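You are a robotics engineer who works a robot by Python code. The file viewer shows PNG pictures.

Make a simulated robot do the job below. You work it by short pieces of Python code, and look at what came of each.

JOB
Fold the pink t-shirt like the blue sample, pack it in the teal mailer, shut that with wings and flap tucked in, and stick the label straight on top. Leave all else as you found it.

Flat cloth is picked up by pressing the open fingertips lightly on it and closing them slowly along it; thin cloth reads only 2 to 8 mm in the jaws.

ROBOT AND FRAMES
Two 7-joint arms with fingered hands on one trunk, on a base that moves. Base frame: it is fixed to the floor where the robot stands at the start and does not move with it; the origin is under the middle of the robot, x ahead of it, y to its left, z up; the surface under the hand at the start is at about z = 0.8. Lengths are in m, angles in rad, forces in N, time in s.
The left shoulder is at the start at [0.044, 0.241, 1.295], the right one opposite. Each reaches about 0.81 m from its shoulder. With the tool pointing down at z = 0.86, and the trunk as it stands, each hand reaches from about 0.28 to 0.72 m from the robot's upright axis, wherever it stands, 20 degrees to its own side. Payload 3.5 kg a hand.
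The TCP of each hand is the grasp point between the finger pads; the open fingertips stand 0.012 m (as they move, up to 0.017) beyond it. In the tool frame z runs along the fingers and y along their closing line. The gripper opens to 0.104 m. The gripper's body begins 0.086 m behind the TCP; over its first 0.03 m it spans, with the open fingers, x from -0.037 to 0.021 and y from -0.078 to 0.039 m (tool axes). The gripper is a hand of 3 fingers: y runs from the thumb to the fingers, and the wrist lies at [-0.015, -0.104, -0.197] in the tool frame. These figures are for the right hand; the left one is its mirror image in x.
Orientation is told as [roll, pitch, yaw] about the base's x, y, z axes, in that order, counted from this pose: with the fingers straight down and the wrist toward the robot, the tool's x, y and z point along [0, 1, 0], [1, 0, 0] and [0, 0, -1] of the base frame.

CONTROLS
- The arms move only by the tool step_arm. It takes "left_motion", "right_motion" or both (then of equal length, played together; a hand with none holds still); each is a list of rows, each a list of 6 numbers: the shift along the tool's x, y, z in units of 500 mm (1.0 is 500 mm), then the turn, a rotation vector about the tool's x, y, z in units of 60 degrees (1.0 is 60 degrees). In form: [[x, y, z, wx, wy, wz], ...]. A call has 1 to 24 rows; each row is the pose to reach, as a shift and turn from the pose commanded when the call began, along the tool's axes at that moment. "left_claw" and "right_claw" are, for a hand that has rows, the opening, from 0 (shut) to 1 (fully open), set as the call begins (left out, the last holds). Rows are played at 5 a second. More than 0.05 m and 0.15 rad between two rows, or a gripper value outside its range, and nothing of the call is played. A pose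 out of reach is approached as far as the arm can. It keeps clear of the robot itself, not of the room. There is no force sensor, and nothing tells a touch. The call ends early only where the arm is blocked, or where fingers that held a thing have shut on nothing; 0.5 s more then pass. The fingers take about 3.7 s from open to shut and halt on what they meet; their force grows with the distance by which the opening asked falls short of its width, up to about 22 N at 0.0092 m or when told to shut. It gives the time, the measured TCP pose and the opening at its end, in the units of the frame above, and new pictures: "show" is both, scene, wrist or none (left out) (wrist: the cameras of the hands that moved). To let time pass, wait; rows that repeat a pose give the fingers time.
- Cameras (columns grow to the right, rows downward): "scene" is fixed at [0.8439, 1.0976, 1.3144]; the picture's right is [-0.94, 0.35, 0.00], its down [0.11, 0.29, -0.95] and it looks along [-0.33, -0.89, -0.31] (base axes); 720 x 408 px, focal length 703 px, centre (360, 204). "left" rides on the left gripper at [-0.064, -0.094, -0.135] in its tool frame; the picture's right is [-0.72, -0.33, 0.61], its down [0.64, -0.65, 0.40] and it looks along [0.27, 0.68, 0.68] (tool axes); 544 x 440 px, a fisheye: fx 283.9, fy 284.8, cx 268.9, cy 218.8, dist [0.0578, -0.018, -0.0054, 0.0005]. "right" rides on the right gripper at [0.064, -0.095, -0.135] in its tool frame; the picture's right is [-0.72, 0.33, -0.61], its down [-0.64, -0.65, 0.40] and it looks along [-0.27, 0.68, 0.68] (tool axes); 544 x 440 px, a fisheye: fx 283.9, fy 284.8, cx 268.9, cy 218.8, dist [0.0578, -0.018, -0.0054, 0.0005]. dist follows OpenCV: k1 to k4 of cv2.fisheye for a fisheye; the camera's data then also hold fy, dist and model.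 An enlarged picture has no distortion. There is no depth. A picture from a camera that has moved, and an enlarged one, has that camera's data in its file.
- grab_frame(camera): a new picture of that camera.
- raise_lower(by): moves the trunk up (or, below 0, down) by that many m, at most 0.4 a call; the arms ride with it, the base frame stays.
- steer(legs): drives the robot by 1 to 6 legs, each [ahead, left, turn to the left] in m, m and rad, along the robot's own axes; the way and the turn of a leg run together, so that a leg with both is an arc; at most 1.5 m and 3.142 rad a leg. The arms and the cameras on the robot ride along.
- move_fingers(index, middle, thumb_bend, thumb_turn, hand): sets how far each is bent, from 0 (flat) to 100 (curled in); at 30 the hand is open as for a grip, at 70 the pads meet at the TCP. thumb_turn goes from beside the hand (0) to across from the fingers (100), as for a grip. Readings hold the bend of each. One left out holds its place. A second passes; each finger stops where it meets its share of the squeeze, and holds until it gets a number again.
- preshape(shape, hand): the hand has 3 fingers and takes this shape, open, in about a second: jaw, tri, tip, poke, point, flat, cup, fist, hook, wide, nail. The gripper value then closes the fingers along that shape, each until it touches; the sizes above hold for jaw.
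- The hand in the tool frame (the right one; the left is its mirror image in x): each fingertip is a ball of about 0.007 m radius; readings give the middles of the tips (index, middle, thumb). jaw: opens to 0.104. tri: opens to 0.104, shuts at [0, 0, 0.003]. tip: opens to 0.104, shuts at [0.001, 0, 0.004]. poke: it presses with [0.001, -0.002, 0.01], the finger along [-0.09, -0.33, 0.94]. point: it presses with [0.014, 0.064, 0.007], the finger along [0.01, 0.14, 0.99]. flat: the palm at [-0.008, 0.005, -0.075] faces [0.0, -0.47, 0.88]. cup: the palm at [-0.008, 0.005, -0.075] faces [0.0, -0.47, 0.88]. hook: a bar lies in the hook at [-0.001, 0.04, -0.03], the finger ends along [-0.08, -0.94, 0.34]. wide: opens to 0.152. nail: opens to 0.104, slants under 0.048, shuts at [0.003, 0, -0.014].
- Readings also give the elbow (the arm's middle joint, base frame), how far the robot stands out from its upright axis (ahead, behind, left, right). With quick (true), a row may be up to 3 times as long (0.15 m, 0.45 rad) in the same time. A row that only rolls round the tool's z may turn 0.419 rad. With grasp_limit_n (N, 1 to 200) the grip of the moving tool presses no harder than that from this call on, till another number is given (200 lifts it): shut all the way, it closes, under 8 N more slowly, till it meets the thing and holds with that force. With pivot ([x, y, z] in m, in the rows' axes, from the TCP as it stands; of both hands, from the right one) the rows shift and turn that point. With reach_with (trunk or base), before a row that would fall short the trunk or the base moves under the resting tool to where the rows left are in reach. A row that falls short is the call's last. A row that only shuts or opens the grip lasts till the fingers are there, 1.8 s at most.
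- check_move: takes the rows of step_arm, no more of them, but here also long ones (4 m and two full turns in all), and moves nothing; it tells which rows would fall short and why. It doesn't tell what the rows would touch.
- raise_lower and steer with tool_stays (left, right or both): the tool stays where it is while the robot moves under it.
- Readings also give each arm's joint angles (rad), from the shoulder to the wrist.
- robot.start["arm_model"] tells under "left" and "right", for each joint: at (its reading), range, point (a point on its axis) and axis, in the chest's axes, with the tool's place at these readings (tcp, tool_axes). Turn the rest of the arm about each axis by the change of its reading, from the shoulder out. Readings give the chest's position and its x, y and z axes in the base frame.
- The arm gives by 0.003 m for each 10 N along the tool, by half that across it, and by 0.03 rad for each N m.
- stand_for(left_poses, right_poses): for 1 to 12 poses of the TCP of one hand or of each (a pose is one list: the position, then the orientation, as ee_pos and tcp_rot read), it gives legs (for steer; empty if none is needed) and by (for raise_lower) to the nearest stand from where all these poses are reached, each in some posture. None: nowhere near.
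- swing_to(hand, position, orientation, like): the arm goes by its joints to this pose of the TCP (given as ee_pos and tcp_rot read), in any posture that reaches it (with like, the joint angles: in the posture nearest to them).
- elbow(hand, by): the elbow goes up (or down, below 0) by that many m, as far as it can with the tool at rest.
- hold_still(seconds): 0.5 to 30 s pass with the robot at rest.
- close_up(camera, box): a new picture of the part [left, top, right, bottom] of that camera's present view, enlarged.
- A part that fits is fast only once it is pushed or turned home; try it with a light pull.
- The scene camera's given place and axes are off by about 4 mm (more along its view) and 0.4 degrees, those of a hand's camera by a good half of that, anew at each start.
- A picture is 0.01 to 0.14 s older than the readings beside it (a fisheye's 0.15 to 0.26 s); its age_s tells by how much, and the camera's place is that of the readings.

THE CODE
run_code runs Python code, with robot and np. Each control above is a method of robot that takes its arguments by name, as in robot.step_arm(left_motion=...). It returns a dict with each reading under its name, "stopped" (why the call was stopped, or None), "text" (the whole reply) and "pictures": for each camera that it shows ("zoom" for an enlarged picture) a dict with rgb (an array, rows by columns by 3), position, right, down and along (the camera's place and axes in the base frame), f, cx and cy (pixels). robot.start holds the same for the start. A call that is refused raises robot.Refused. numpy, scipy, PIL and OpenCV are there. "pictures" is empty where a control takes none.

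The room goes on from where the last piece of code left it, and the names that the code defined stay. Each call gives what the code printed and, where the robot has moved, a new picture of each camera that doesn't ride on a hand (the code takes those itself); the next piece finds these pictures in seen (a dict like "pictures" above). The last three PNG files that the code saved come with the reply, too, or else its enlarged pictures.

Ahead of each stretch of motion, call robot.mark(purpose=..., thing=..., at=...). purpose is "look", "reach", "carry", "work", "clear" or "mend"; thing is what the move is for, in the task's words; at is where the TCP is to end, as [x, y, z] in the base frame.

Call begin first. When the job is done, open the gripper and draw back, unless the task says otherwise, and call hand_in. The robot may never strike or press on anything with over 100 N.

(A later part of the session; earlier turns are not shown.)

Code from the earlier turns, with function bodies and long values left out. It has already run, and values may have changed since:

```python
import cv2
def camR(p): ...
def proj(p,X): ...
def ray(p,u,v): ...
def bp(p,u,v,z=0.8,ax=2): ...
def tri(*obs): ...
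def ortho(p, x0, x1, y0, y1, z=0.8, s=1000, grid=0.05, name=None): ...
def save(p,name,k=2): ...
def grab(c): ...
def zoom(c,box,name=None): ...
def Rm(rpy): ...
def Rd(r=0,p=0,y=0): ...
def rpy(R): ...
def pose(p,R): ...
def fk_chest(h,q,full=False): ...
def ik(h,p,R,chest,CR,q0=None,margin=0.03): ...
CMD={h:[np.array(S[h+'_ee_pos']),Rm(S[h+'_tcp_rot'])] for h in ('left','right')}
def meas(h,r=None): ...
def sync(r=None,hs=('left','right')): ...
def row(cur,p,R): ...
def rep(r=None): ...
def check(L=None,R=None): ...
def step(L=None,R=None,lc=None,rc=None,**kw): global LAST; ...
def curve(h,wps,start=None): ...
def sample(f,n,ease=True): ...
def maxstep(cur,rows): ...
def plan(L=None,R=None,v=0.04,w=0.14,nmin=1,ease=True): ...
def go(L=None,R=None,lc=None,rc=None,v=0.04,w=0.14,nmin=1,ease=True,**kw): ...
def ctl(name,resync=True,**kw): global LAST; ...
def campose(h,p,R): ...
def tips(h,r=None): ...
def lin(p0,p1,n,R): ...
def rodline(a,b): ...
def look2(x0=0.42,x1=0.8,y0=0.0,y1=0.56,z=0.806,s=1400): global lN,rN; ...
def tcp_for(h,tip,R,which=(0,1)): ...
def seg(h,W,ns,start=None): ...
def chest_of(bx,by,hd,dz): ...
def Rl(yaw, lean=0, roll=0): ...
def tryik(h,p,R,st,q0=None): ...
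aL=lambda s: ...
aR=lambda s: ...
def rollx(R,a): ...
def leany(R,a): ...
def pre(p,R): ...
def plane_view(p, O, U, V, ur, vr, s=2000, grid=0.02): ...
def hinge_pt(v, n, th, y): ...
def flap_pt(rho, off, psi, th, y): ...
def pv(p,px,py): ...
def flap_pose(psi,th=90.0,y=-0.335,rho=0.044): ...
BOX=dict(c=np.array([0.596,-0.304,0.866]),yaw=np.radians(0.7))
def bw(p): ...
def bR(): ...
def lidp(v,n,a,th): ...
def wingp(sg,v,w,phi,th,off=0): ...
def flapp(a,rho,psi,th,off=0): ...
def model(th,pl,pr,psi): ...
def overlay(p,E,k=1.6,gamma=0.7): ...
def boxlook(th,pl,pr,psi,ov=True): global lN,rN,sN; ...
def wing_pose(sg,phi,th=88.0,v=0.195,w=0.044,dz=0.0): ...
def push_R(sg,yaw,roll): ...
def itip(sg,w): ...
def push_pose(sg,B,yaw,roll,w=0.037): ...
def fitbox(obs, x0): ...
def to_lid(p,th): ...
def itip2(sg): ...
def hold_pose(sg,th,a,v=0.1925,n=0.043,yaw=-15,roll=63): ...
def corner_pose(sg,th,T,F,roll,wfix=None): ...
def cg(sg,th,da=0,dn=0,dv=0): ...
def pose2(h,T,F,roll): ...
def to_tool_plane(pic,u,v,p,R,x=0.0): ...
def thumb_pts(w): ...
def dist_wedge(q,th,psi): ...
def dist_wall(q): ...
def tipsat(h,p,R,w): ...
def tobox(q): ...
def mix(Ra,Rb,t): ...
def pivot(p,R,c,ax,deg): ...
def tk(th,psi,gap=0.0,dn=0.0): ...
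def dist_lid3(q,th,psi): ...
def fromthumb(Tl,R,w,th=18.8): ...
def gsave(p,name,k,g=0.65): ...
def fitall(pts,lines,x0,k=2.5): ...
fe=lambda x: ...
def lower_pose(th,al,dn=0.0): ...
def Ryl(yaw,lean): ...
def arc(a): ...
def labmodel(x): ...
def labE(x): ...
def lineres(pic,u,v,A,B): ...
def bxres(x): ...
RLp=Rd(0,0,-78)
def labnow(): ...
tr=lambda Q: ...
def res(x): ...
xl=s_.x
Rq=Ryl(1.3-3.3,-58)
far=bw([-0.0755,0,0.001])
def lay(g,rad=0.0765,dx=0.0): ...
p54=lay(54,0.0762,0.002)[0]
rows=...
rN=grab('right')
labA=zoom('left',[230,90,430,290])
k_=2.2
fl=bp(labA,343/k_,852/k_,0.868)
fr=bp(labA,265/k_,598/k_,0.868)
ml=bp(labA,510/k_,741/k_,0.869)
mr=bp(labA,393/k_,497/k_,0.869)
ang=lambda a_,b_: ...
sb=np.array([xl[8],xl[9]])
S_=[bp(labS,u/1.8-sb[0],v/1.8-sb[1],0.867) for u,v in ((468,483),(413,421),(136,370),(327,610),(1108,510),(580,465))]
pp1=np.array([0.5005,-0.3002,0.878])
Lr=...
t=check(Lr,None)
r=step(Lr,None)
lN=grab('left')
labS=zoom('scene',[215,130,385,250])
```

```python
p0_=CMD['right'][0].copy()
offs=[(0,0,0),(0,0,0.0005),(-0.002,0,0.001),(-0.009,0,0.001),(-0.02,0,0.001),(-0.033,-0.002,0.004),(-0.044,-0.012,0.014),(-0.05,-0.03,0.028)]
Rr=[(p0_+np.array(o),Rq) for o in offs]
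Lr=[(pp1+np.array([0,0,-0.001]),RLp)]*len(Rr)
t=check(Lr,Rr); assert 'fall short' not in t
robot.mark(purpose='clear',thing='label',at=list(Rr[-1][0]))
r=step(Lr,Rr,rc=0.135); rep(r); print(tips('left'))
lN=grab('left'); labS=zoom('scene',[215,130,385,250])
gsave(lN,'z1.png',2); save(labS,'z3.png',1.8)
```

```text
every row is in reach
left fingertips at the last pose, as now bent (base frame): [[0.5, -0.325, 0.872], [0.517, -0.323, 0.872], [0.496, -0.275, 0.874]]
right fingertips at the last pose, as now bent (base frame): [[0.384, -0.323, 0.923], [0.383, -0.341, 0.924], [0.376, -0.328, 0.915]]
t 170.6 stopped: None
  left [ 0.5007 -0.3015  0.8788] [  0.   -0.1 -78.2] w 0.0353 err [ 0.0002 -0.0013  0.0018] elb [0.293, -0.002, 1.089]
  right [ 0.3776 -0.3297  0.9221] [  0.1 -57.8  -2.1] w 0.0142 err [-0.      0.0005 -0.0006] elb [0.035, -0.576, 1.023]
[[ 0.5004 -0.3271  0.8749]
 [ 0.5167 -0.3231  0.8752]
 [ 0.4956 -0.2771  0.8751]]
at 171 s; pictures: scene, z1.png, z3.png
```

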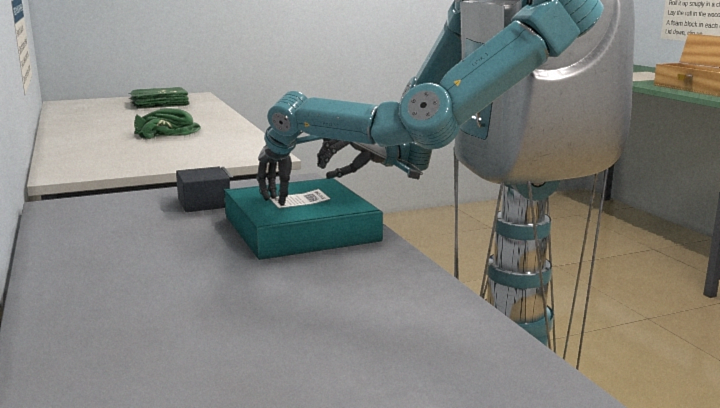

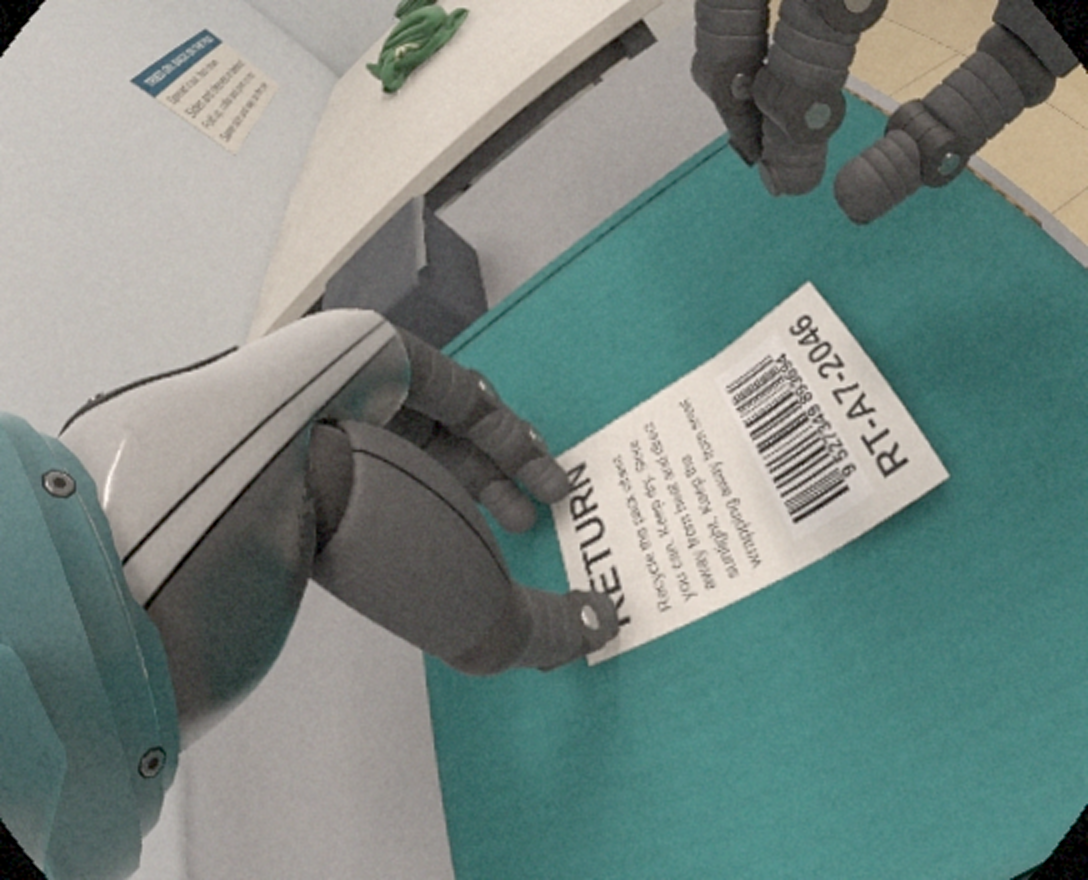

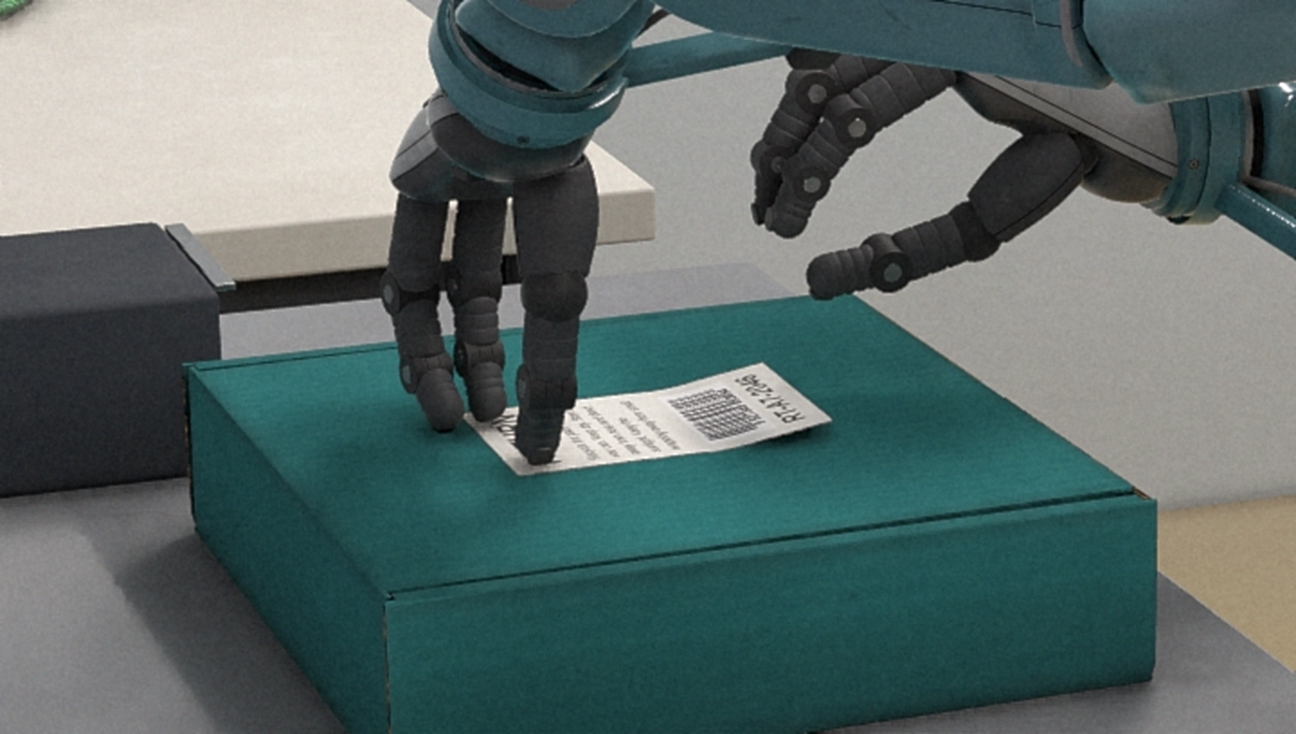

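```python
k_=2
q=[bp(lN,u/k_,v/k_,0.8675).round(4) for u,v in ((589,664),(850,535),(560,455),(715,358))]; print(q, ang(q[1],q[0]),ang(q[3],q[2]))
S_=[bp(labS,u/1.8-sb[0],v/1.8-sb[1],0.867) for u,v in ((520,475),(465,413),(186,363),(386,602),(1156,500),(853,293),(740,447))]
print(np.round(S_,4))
print('scene: label far edge',ang(S_[1],S_[0])-90,'box back',ang(S_[2],S_[3])-90,'label left',ang(S_[6],S_[0]),'box left',ang(S_[4],S_[3]))
print('near corners',tri((lN,949/2,478/2),(labS,832/1.8-sb[0],421/1.8-sb[1])),tri((lN,809/2,281/2),(labS,765/1.8-sb[0],362/1.8-sb[1])))
im=ortho(lN,0.30,0.60,-0.46,-0.14,0.867,3000,name='z1.png')
```

```text
[array([ 0.5054, -0.2665,  0.8675]), array([ 0.4216, -0.2689,  0.8675]), array([ 0.498 , -0.3421,  0.8675]), array([ 0.4328, -0.3423,  0.8675])] 1.6404808216415192 0.17575337363988017
[[ 0.5059 -0.2681  0.867 ]
 [ 0.506  -0.3457  0.867 ]
 [ 0.5878 -0.4442  0.867 ]
 [ 0.578  -0.156   0.867 ]
 [ 0.313  -0.1671  0.867 ]
 [ 0.324  -0.451   0.867 ]
 [ 0.426  -0.2726  0.867 ]]
scene: label far edge 0.08692997467676378 box back 1.9632241577030385 label left 3.187398543894884 box left 2.403165348878089
near corners (array([ 0.3937, -0.2668,  0.8747]), [0.0003, 0.0003]) (array([ 0.3945, -0.3415,  0.8758]), [0.0004, 0.0004])
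at 171 s; pictures: z1.png
```

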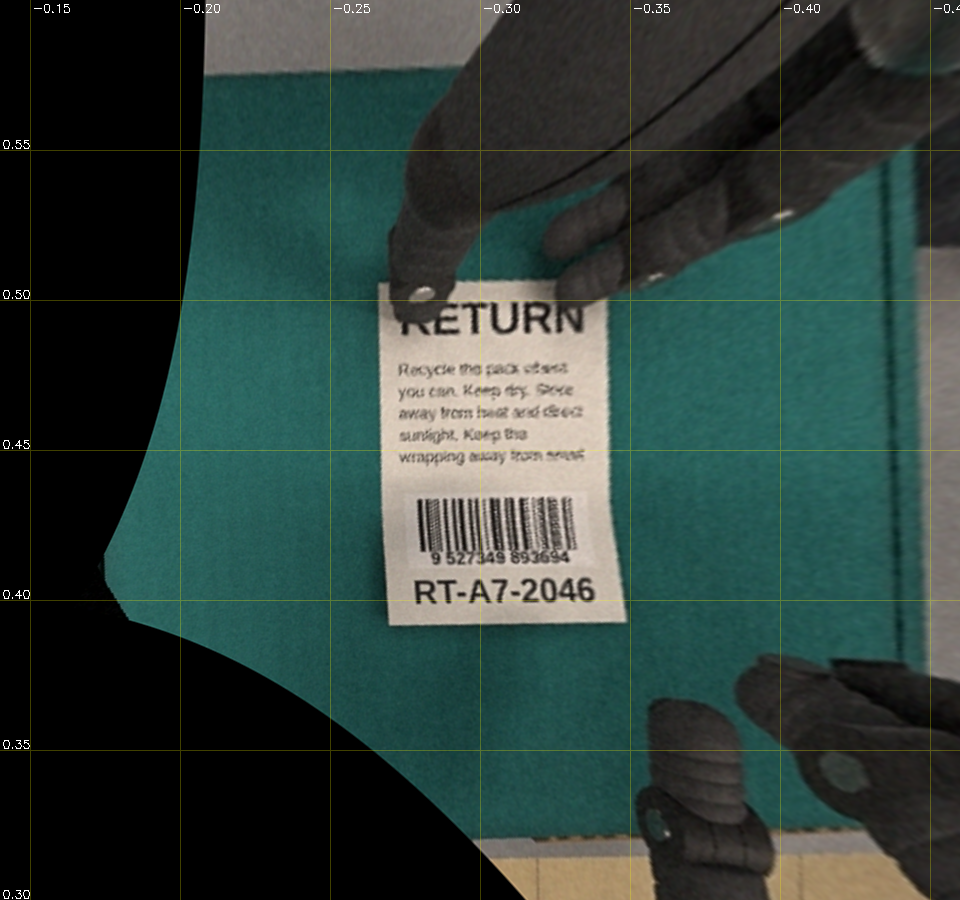

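```python
def dab(x,y,z,up):
    return [(np.array([x+0.006,y,z+up]),RLp),(np.array([x,y,z+0.006]),RLp),(np.array([x,y,z+0.0015]),RLp),(np.array([x,y,z]),RLp),(np.array([x,y,z-0.0005]),RLp)]
pl0=CMD['left'][0]
Lr=[(pl0+np.array([-0.001,0,0.008]),RLp),(np.array([0.478,-0.303,0.891]),RLp)]+dab(0.4445,-0.3042,0.877,0.013)+[(np.array([0.443,-0.3042,0.887]),RLp),(np.array([0.427,-0.3045,0.896]),RLp)]+dab(0.405,-0.3048,0.8765,0.017)
pc=CMD['right'][0]
pRend=np.array([0.36,-0.52,1.0]); RRend=Ryl(10,-42)
Rr=seg('right',[(pc+np.array([-0.008,-0.06,0.035]),mix(Rq,RRend,0.3)),(pRend+np.array([0,0.015,-0.005]),mix(Rq,RRend,0.93)),(pRend,RRend)],[4,6,len(Lr)-10])
t=check(Lr,Rr); assert 'fall short' not in t
robot.mark(purpose='work',thing='label, pressed onto the lid',at=list(Lr[-1][0]))
r=step(Lr,Rr,rc=1.0,grasp_limit_n=200); rep(r); print(tips('left'))
lN=grab('left'); rN=grab('right'); labS=zoom('scene',[215,150,395,270])
gsave(lN,'z1.png',2); gsave(rN,'z2.png',2); save(labS,'z3.png',1.8)
```

```text
every row is in reach
left fingertips at the last pose, as now bent (base frame): [[0.405, -0.331, 0.871], [0.422, -0.327, 0.871], [0.4, -0.281, 0.873]]
right fingertips at the last pose, as now bent (base frame): [[0.372, -0.512, 1.006], [0.375, -0.529, 1.006], [0.352, -0.523, 0.987]]
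t 173.9 stopped: None
  left [ 0.4052 -0.3055  0.8779] [  0.1  -0.1 -78.2] w 0.0347 err [ 0.0002 -0.0007  0.0019] elb [0.256, 0.039, 1.045]
  right [ 0.3599 -0.5198  0.9993] [  0.  -42.1   9.7] w 0.0965 err [-0.0001  0.0002 -0.0007] elb [-0.043, -0.72, 1.202]
[[ 0.404  -0.331   0.8742]
 [ 0.4215 -0.3271  0.8739]
 [ 0.4001 -0.2803  0.8752]]
at 176 s; pictures: scene, z1.png, z2.png, z3.png
```

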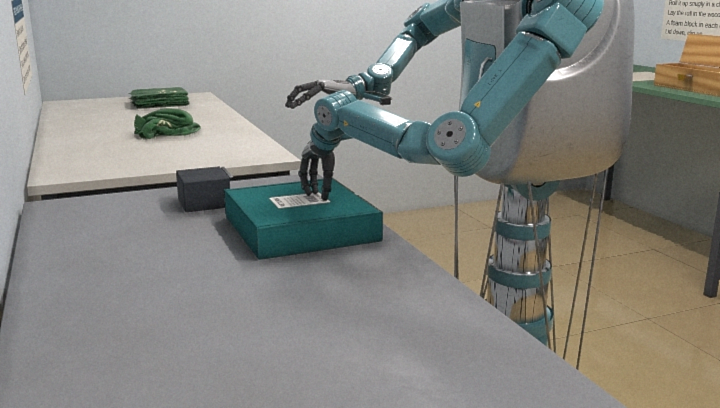

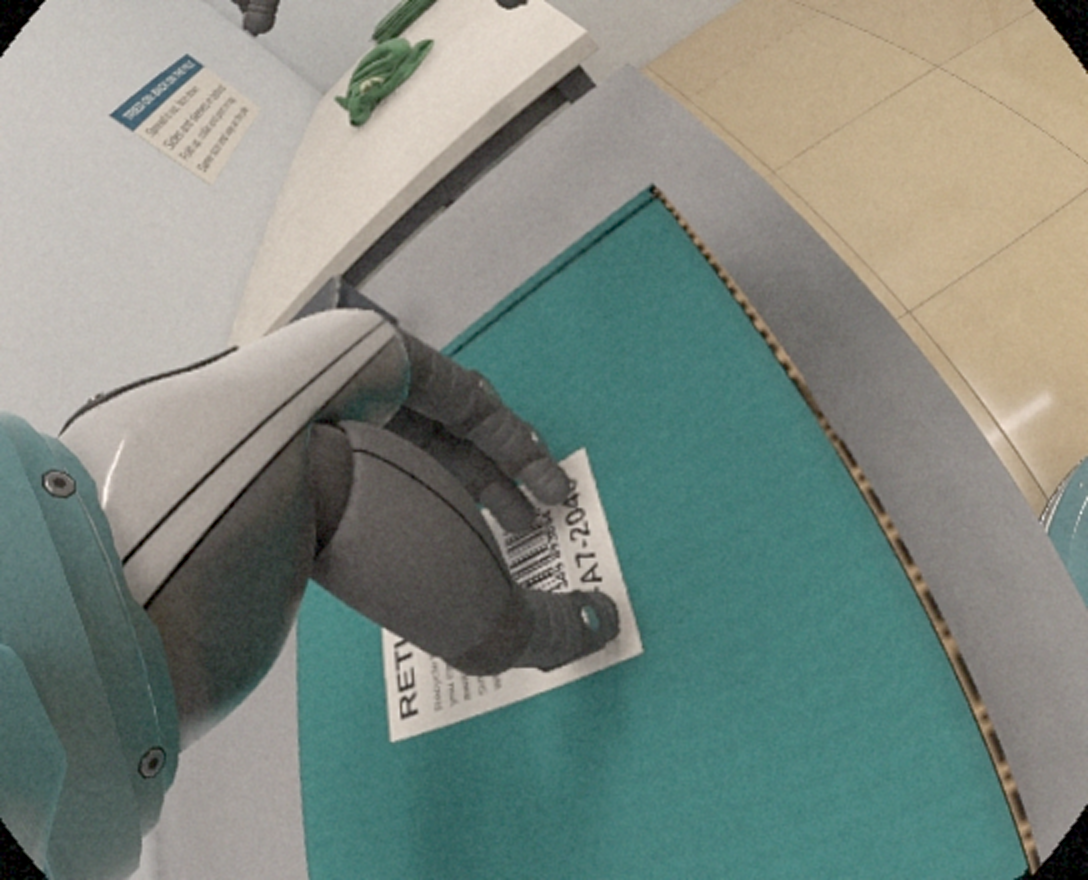

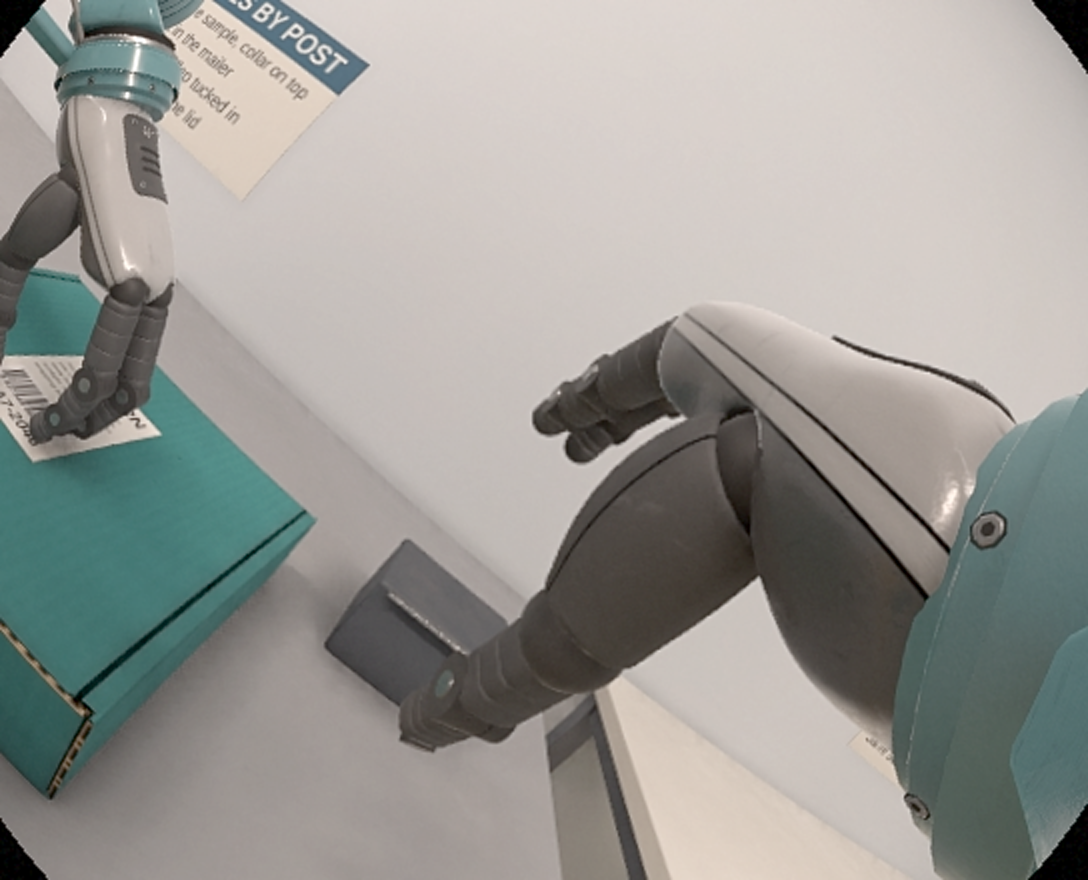

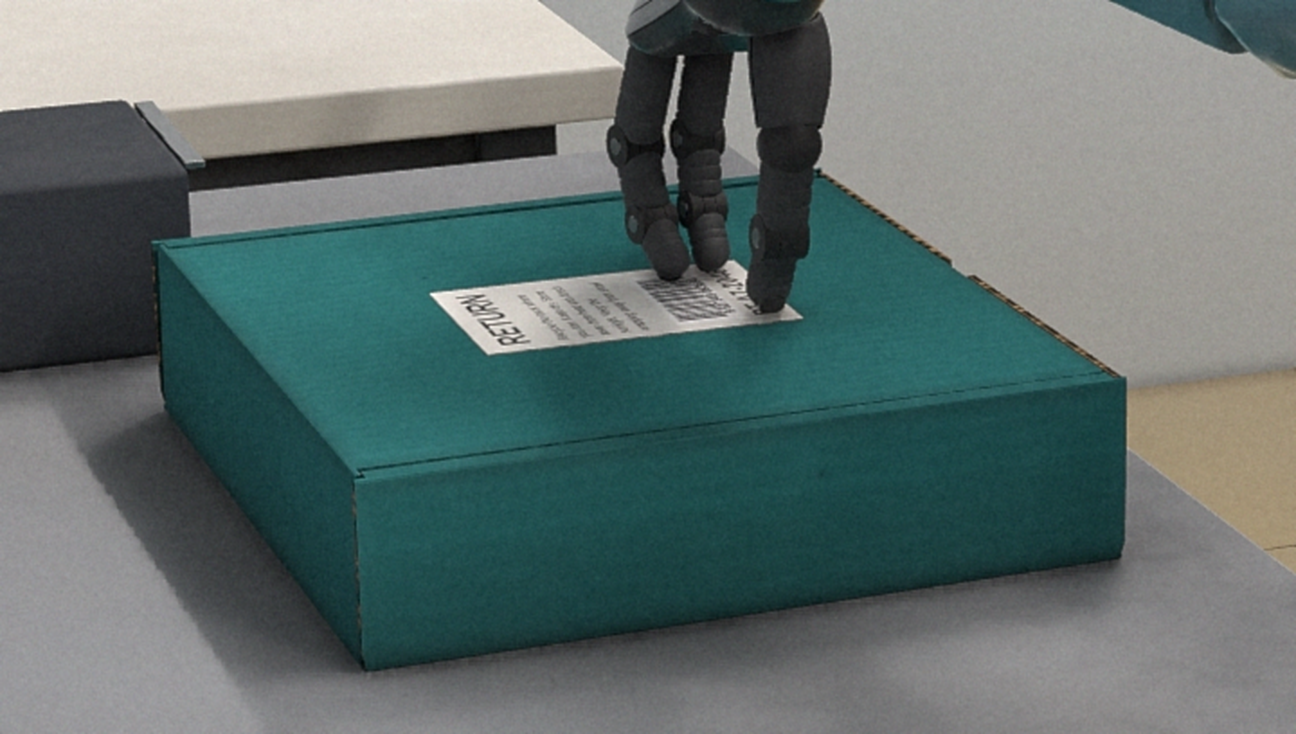

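```python
pl0=CMD['left'][0]; pLend=np.array([0.44,-0.12,0.99])
Lr=seg('left',[(pl0+np.array([0,0,0.018]),RLp),(pl0+np.array([0.01,0.05,0.07]),RLp),(pLend+np.array([0,-0.01,-0.003]),RLp),(pLend,RLp)],[2,3,4,2])
t=check(Lr,None); assert 'fall short' not in t
robot.mark(purpose='clear',thing='label and teal mailer',at=list(pLend))
r=step(Lr,None,lc=1.0); rep(r)
lN=grab('left'); rN=grab('right'); labS=zoom('scene',[215,160,395,270])
im=ortho(lN,0.29,0.61,-0.47,-0.13,0.8665,3000,name='z1.png'); save(labS,'z3.png',1.8)
b=zoom('right',[0,120,180,400]); gsave(b,'z2.png',2)
```

```text
every row is in reach
left fingertips at the last pose, as now bent (base frame): [[0.44, -0.145, 0.986], [0.456, -0.143, 0.986], [0.435, -0.095, 0.987]]
t 180.7 stopped: None
  left [ 0.4405 -0.1205  0.9901] [  0.1   0.  -78.2] w 0.0983 err [ 0.0005 -0.0005  0.0001] elb [0.259, 0.182, 1.093]
  right [ 0.3601 -0.5197  0.9991] [  0.  -42.1   9.7] w 0.0965 err [ 0.0001  0.0003 -0.0009] elb [-0.043, -0.72, 1.202]
at 185 s; pictures: scene, z1.png, z3.png, z2.png
```

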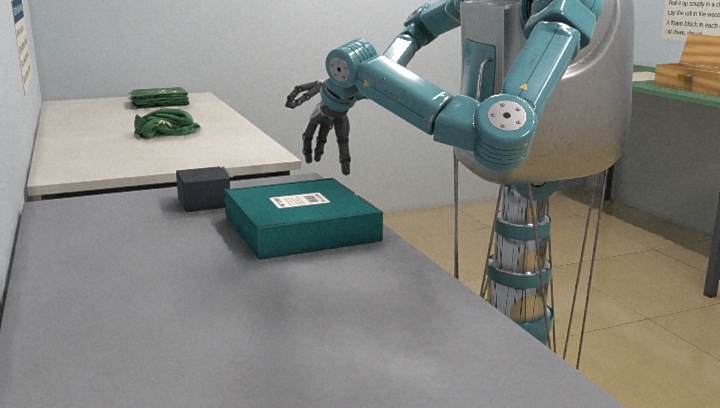

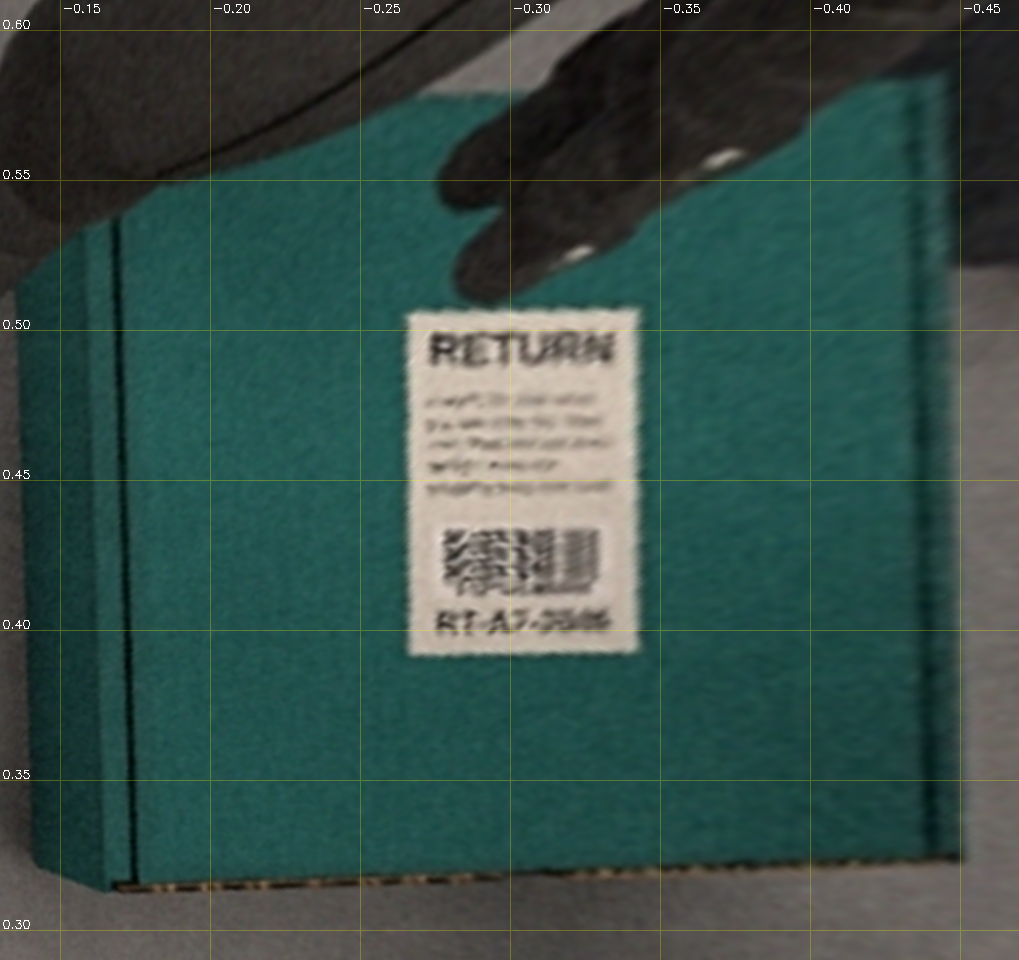

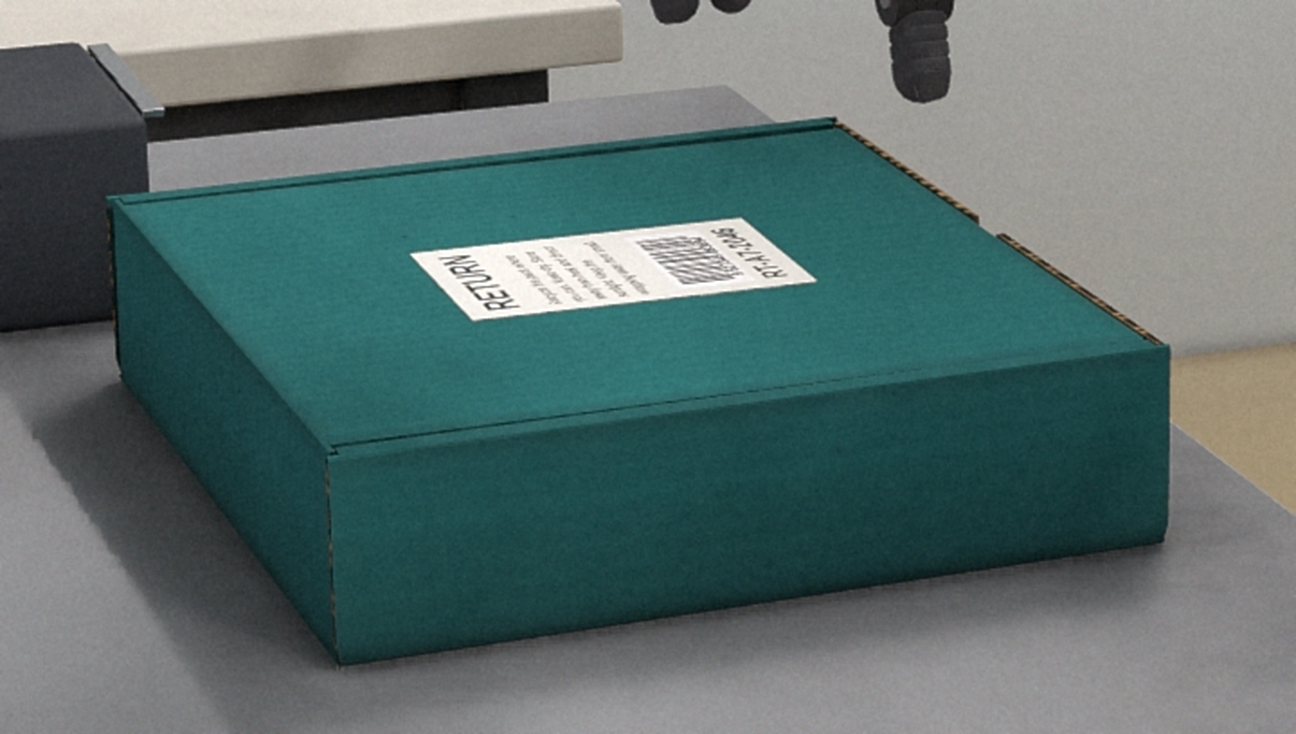

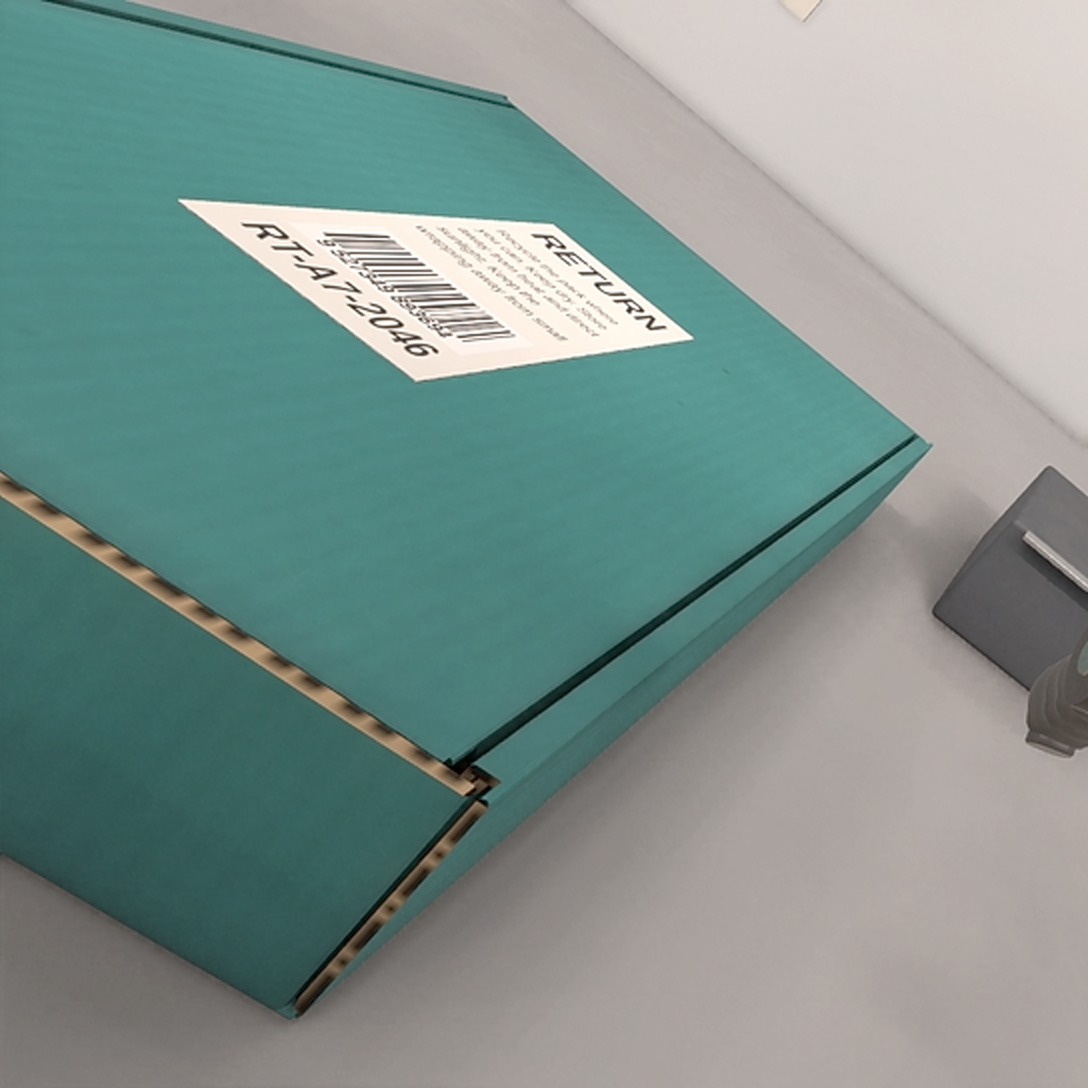

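```python
b2=zoom('right',[0,120,180,400]); gsave(b2,'z2.png',2)
print('change',np.abs(cv2.GaussianBlur(b2['rgb'].astype(float),(0,0),1.5)-cv2.GaussianBlur(b['rgb'].astype(float),(0,0),1.5)).mean())
Q=[bp(b,u/2,v/2,0.8662) for u,v in ((178,199),(556,222),(694,339),(415,381))]
print('label sides',ang(Q[0],Q[1]),ang(Q[3],Q[2]),'ends',ang(Q[3],Q[0])-90,ang(Q[2],Q[1])-90,'centre',np.mean(Q,0).round(3))
Bq=[bp(b,u/2,v/2,0.8662) for u,v in ((490,800),(932,445),(508,96),(0,492),(465,795))]
print('box side',ang(Bq[0],Bq[1]),'back',ang(Bq[1],Bq[2])-90,'front',ang(Bq[4],Bq[3])-90)
save(grab('scene'),'z1.png',1.8)
```

```text
change 10.161362772631433
label sides 1.6701383401803918 0.6179171583898038 ends 0.08054192133879212 -1.9853446499858762 centre [ 0.453 -0.303  0.866]
box side 1.512997774313944 back 1.031244837242923 front 1.6794629718603744
at 188 s; pictures: z2.png, z1.png
```

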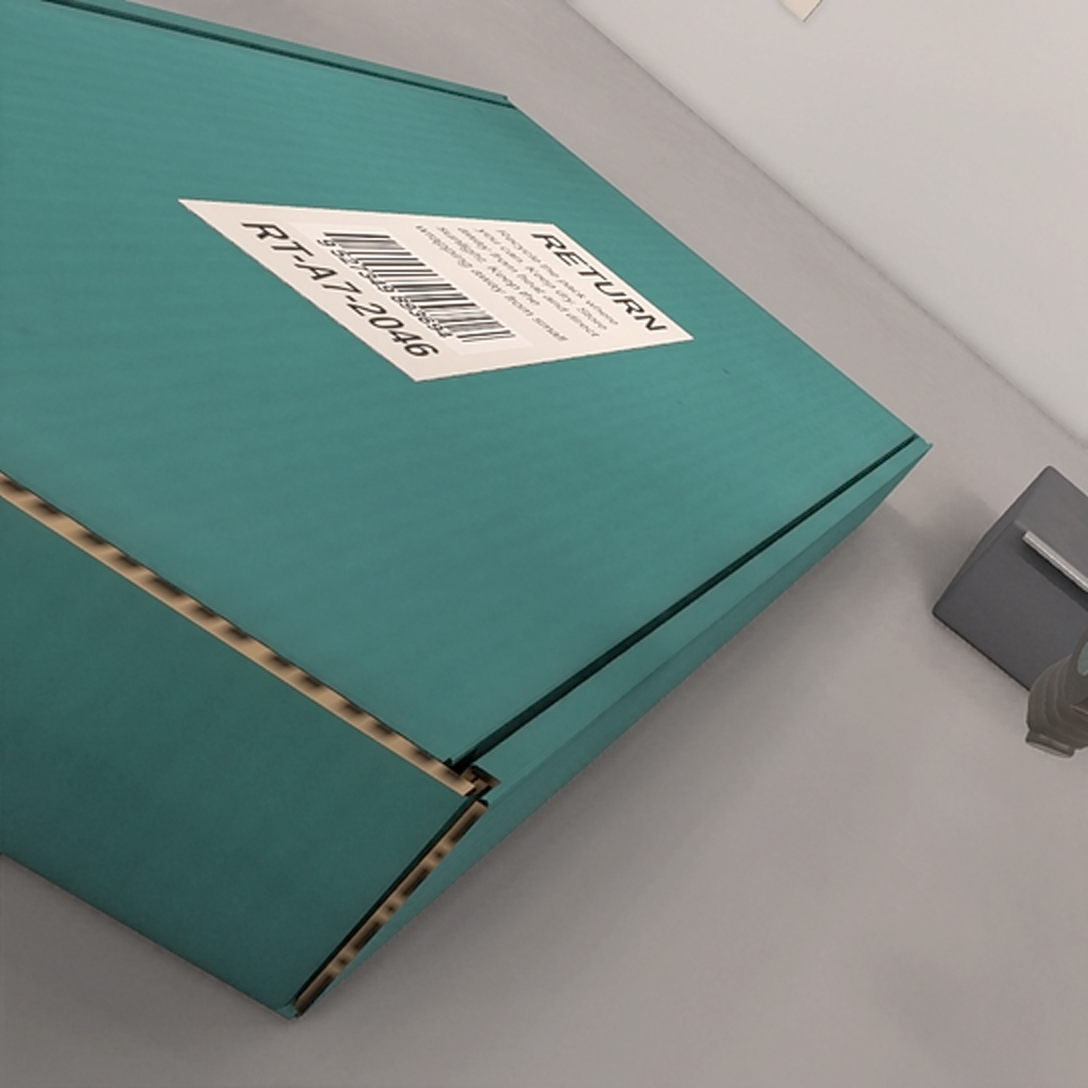

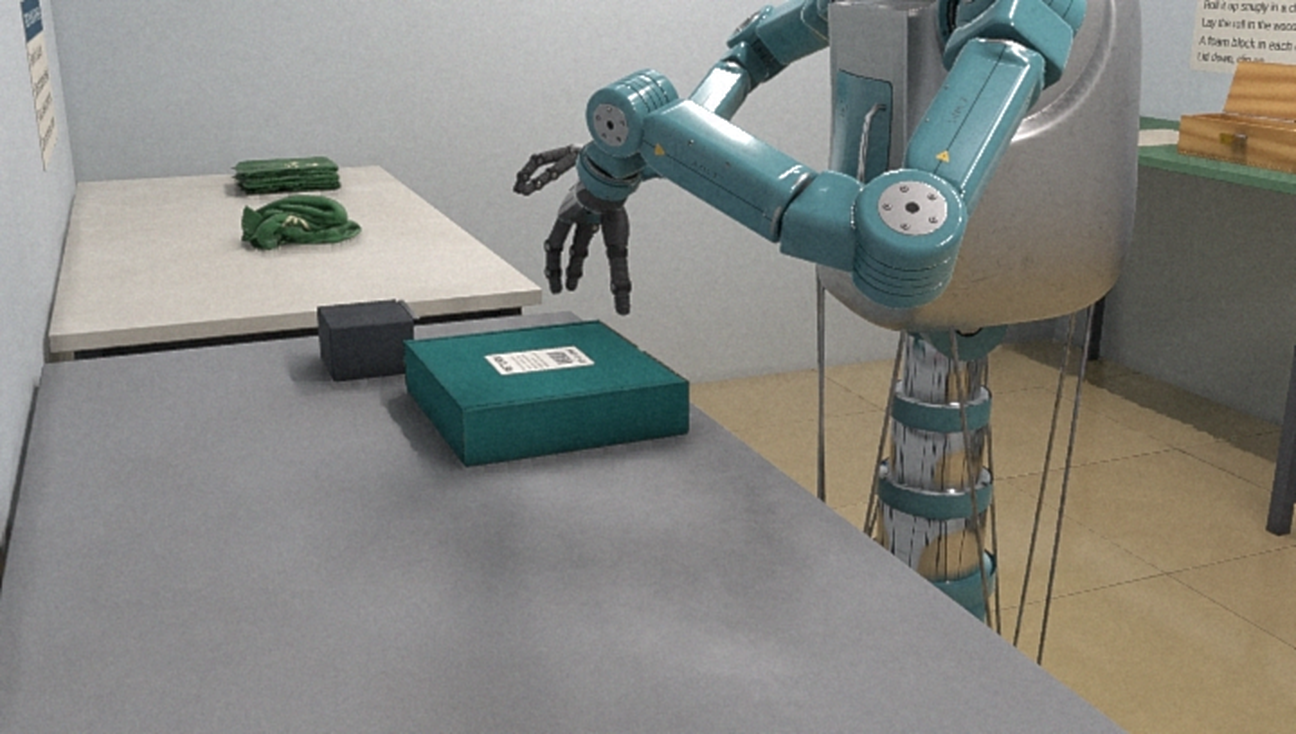

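Request:
hand_in()

```text
Handed in.
```

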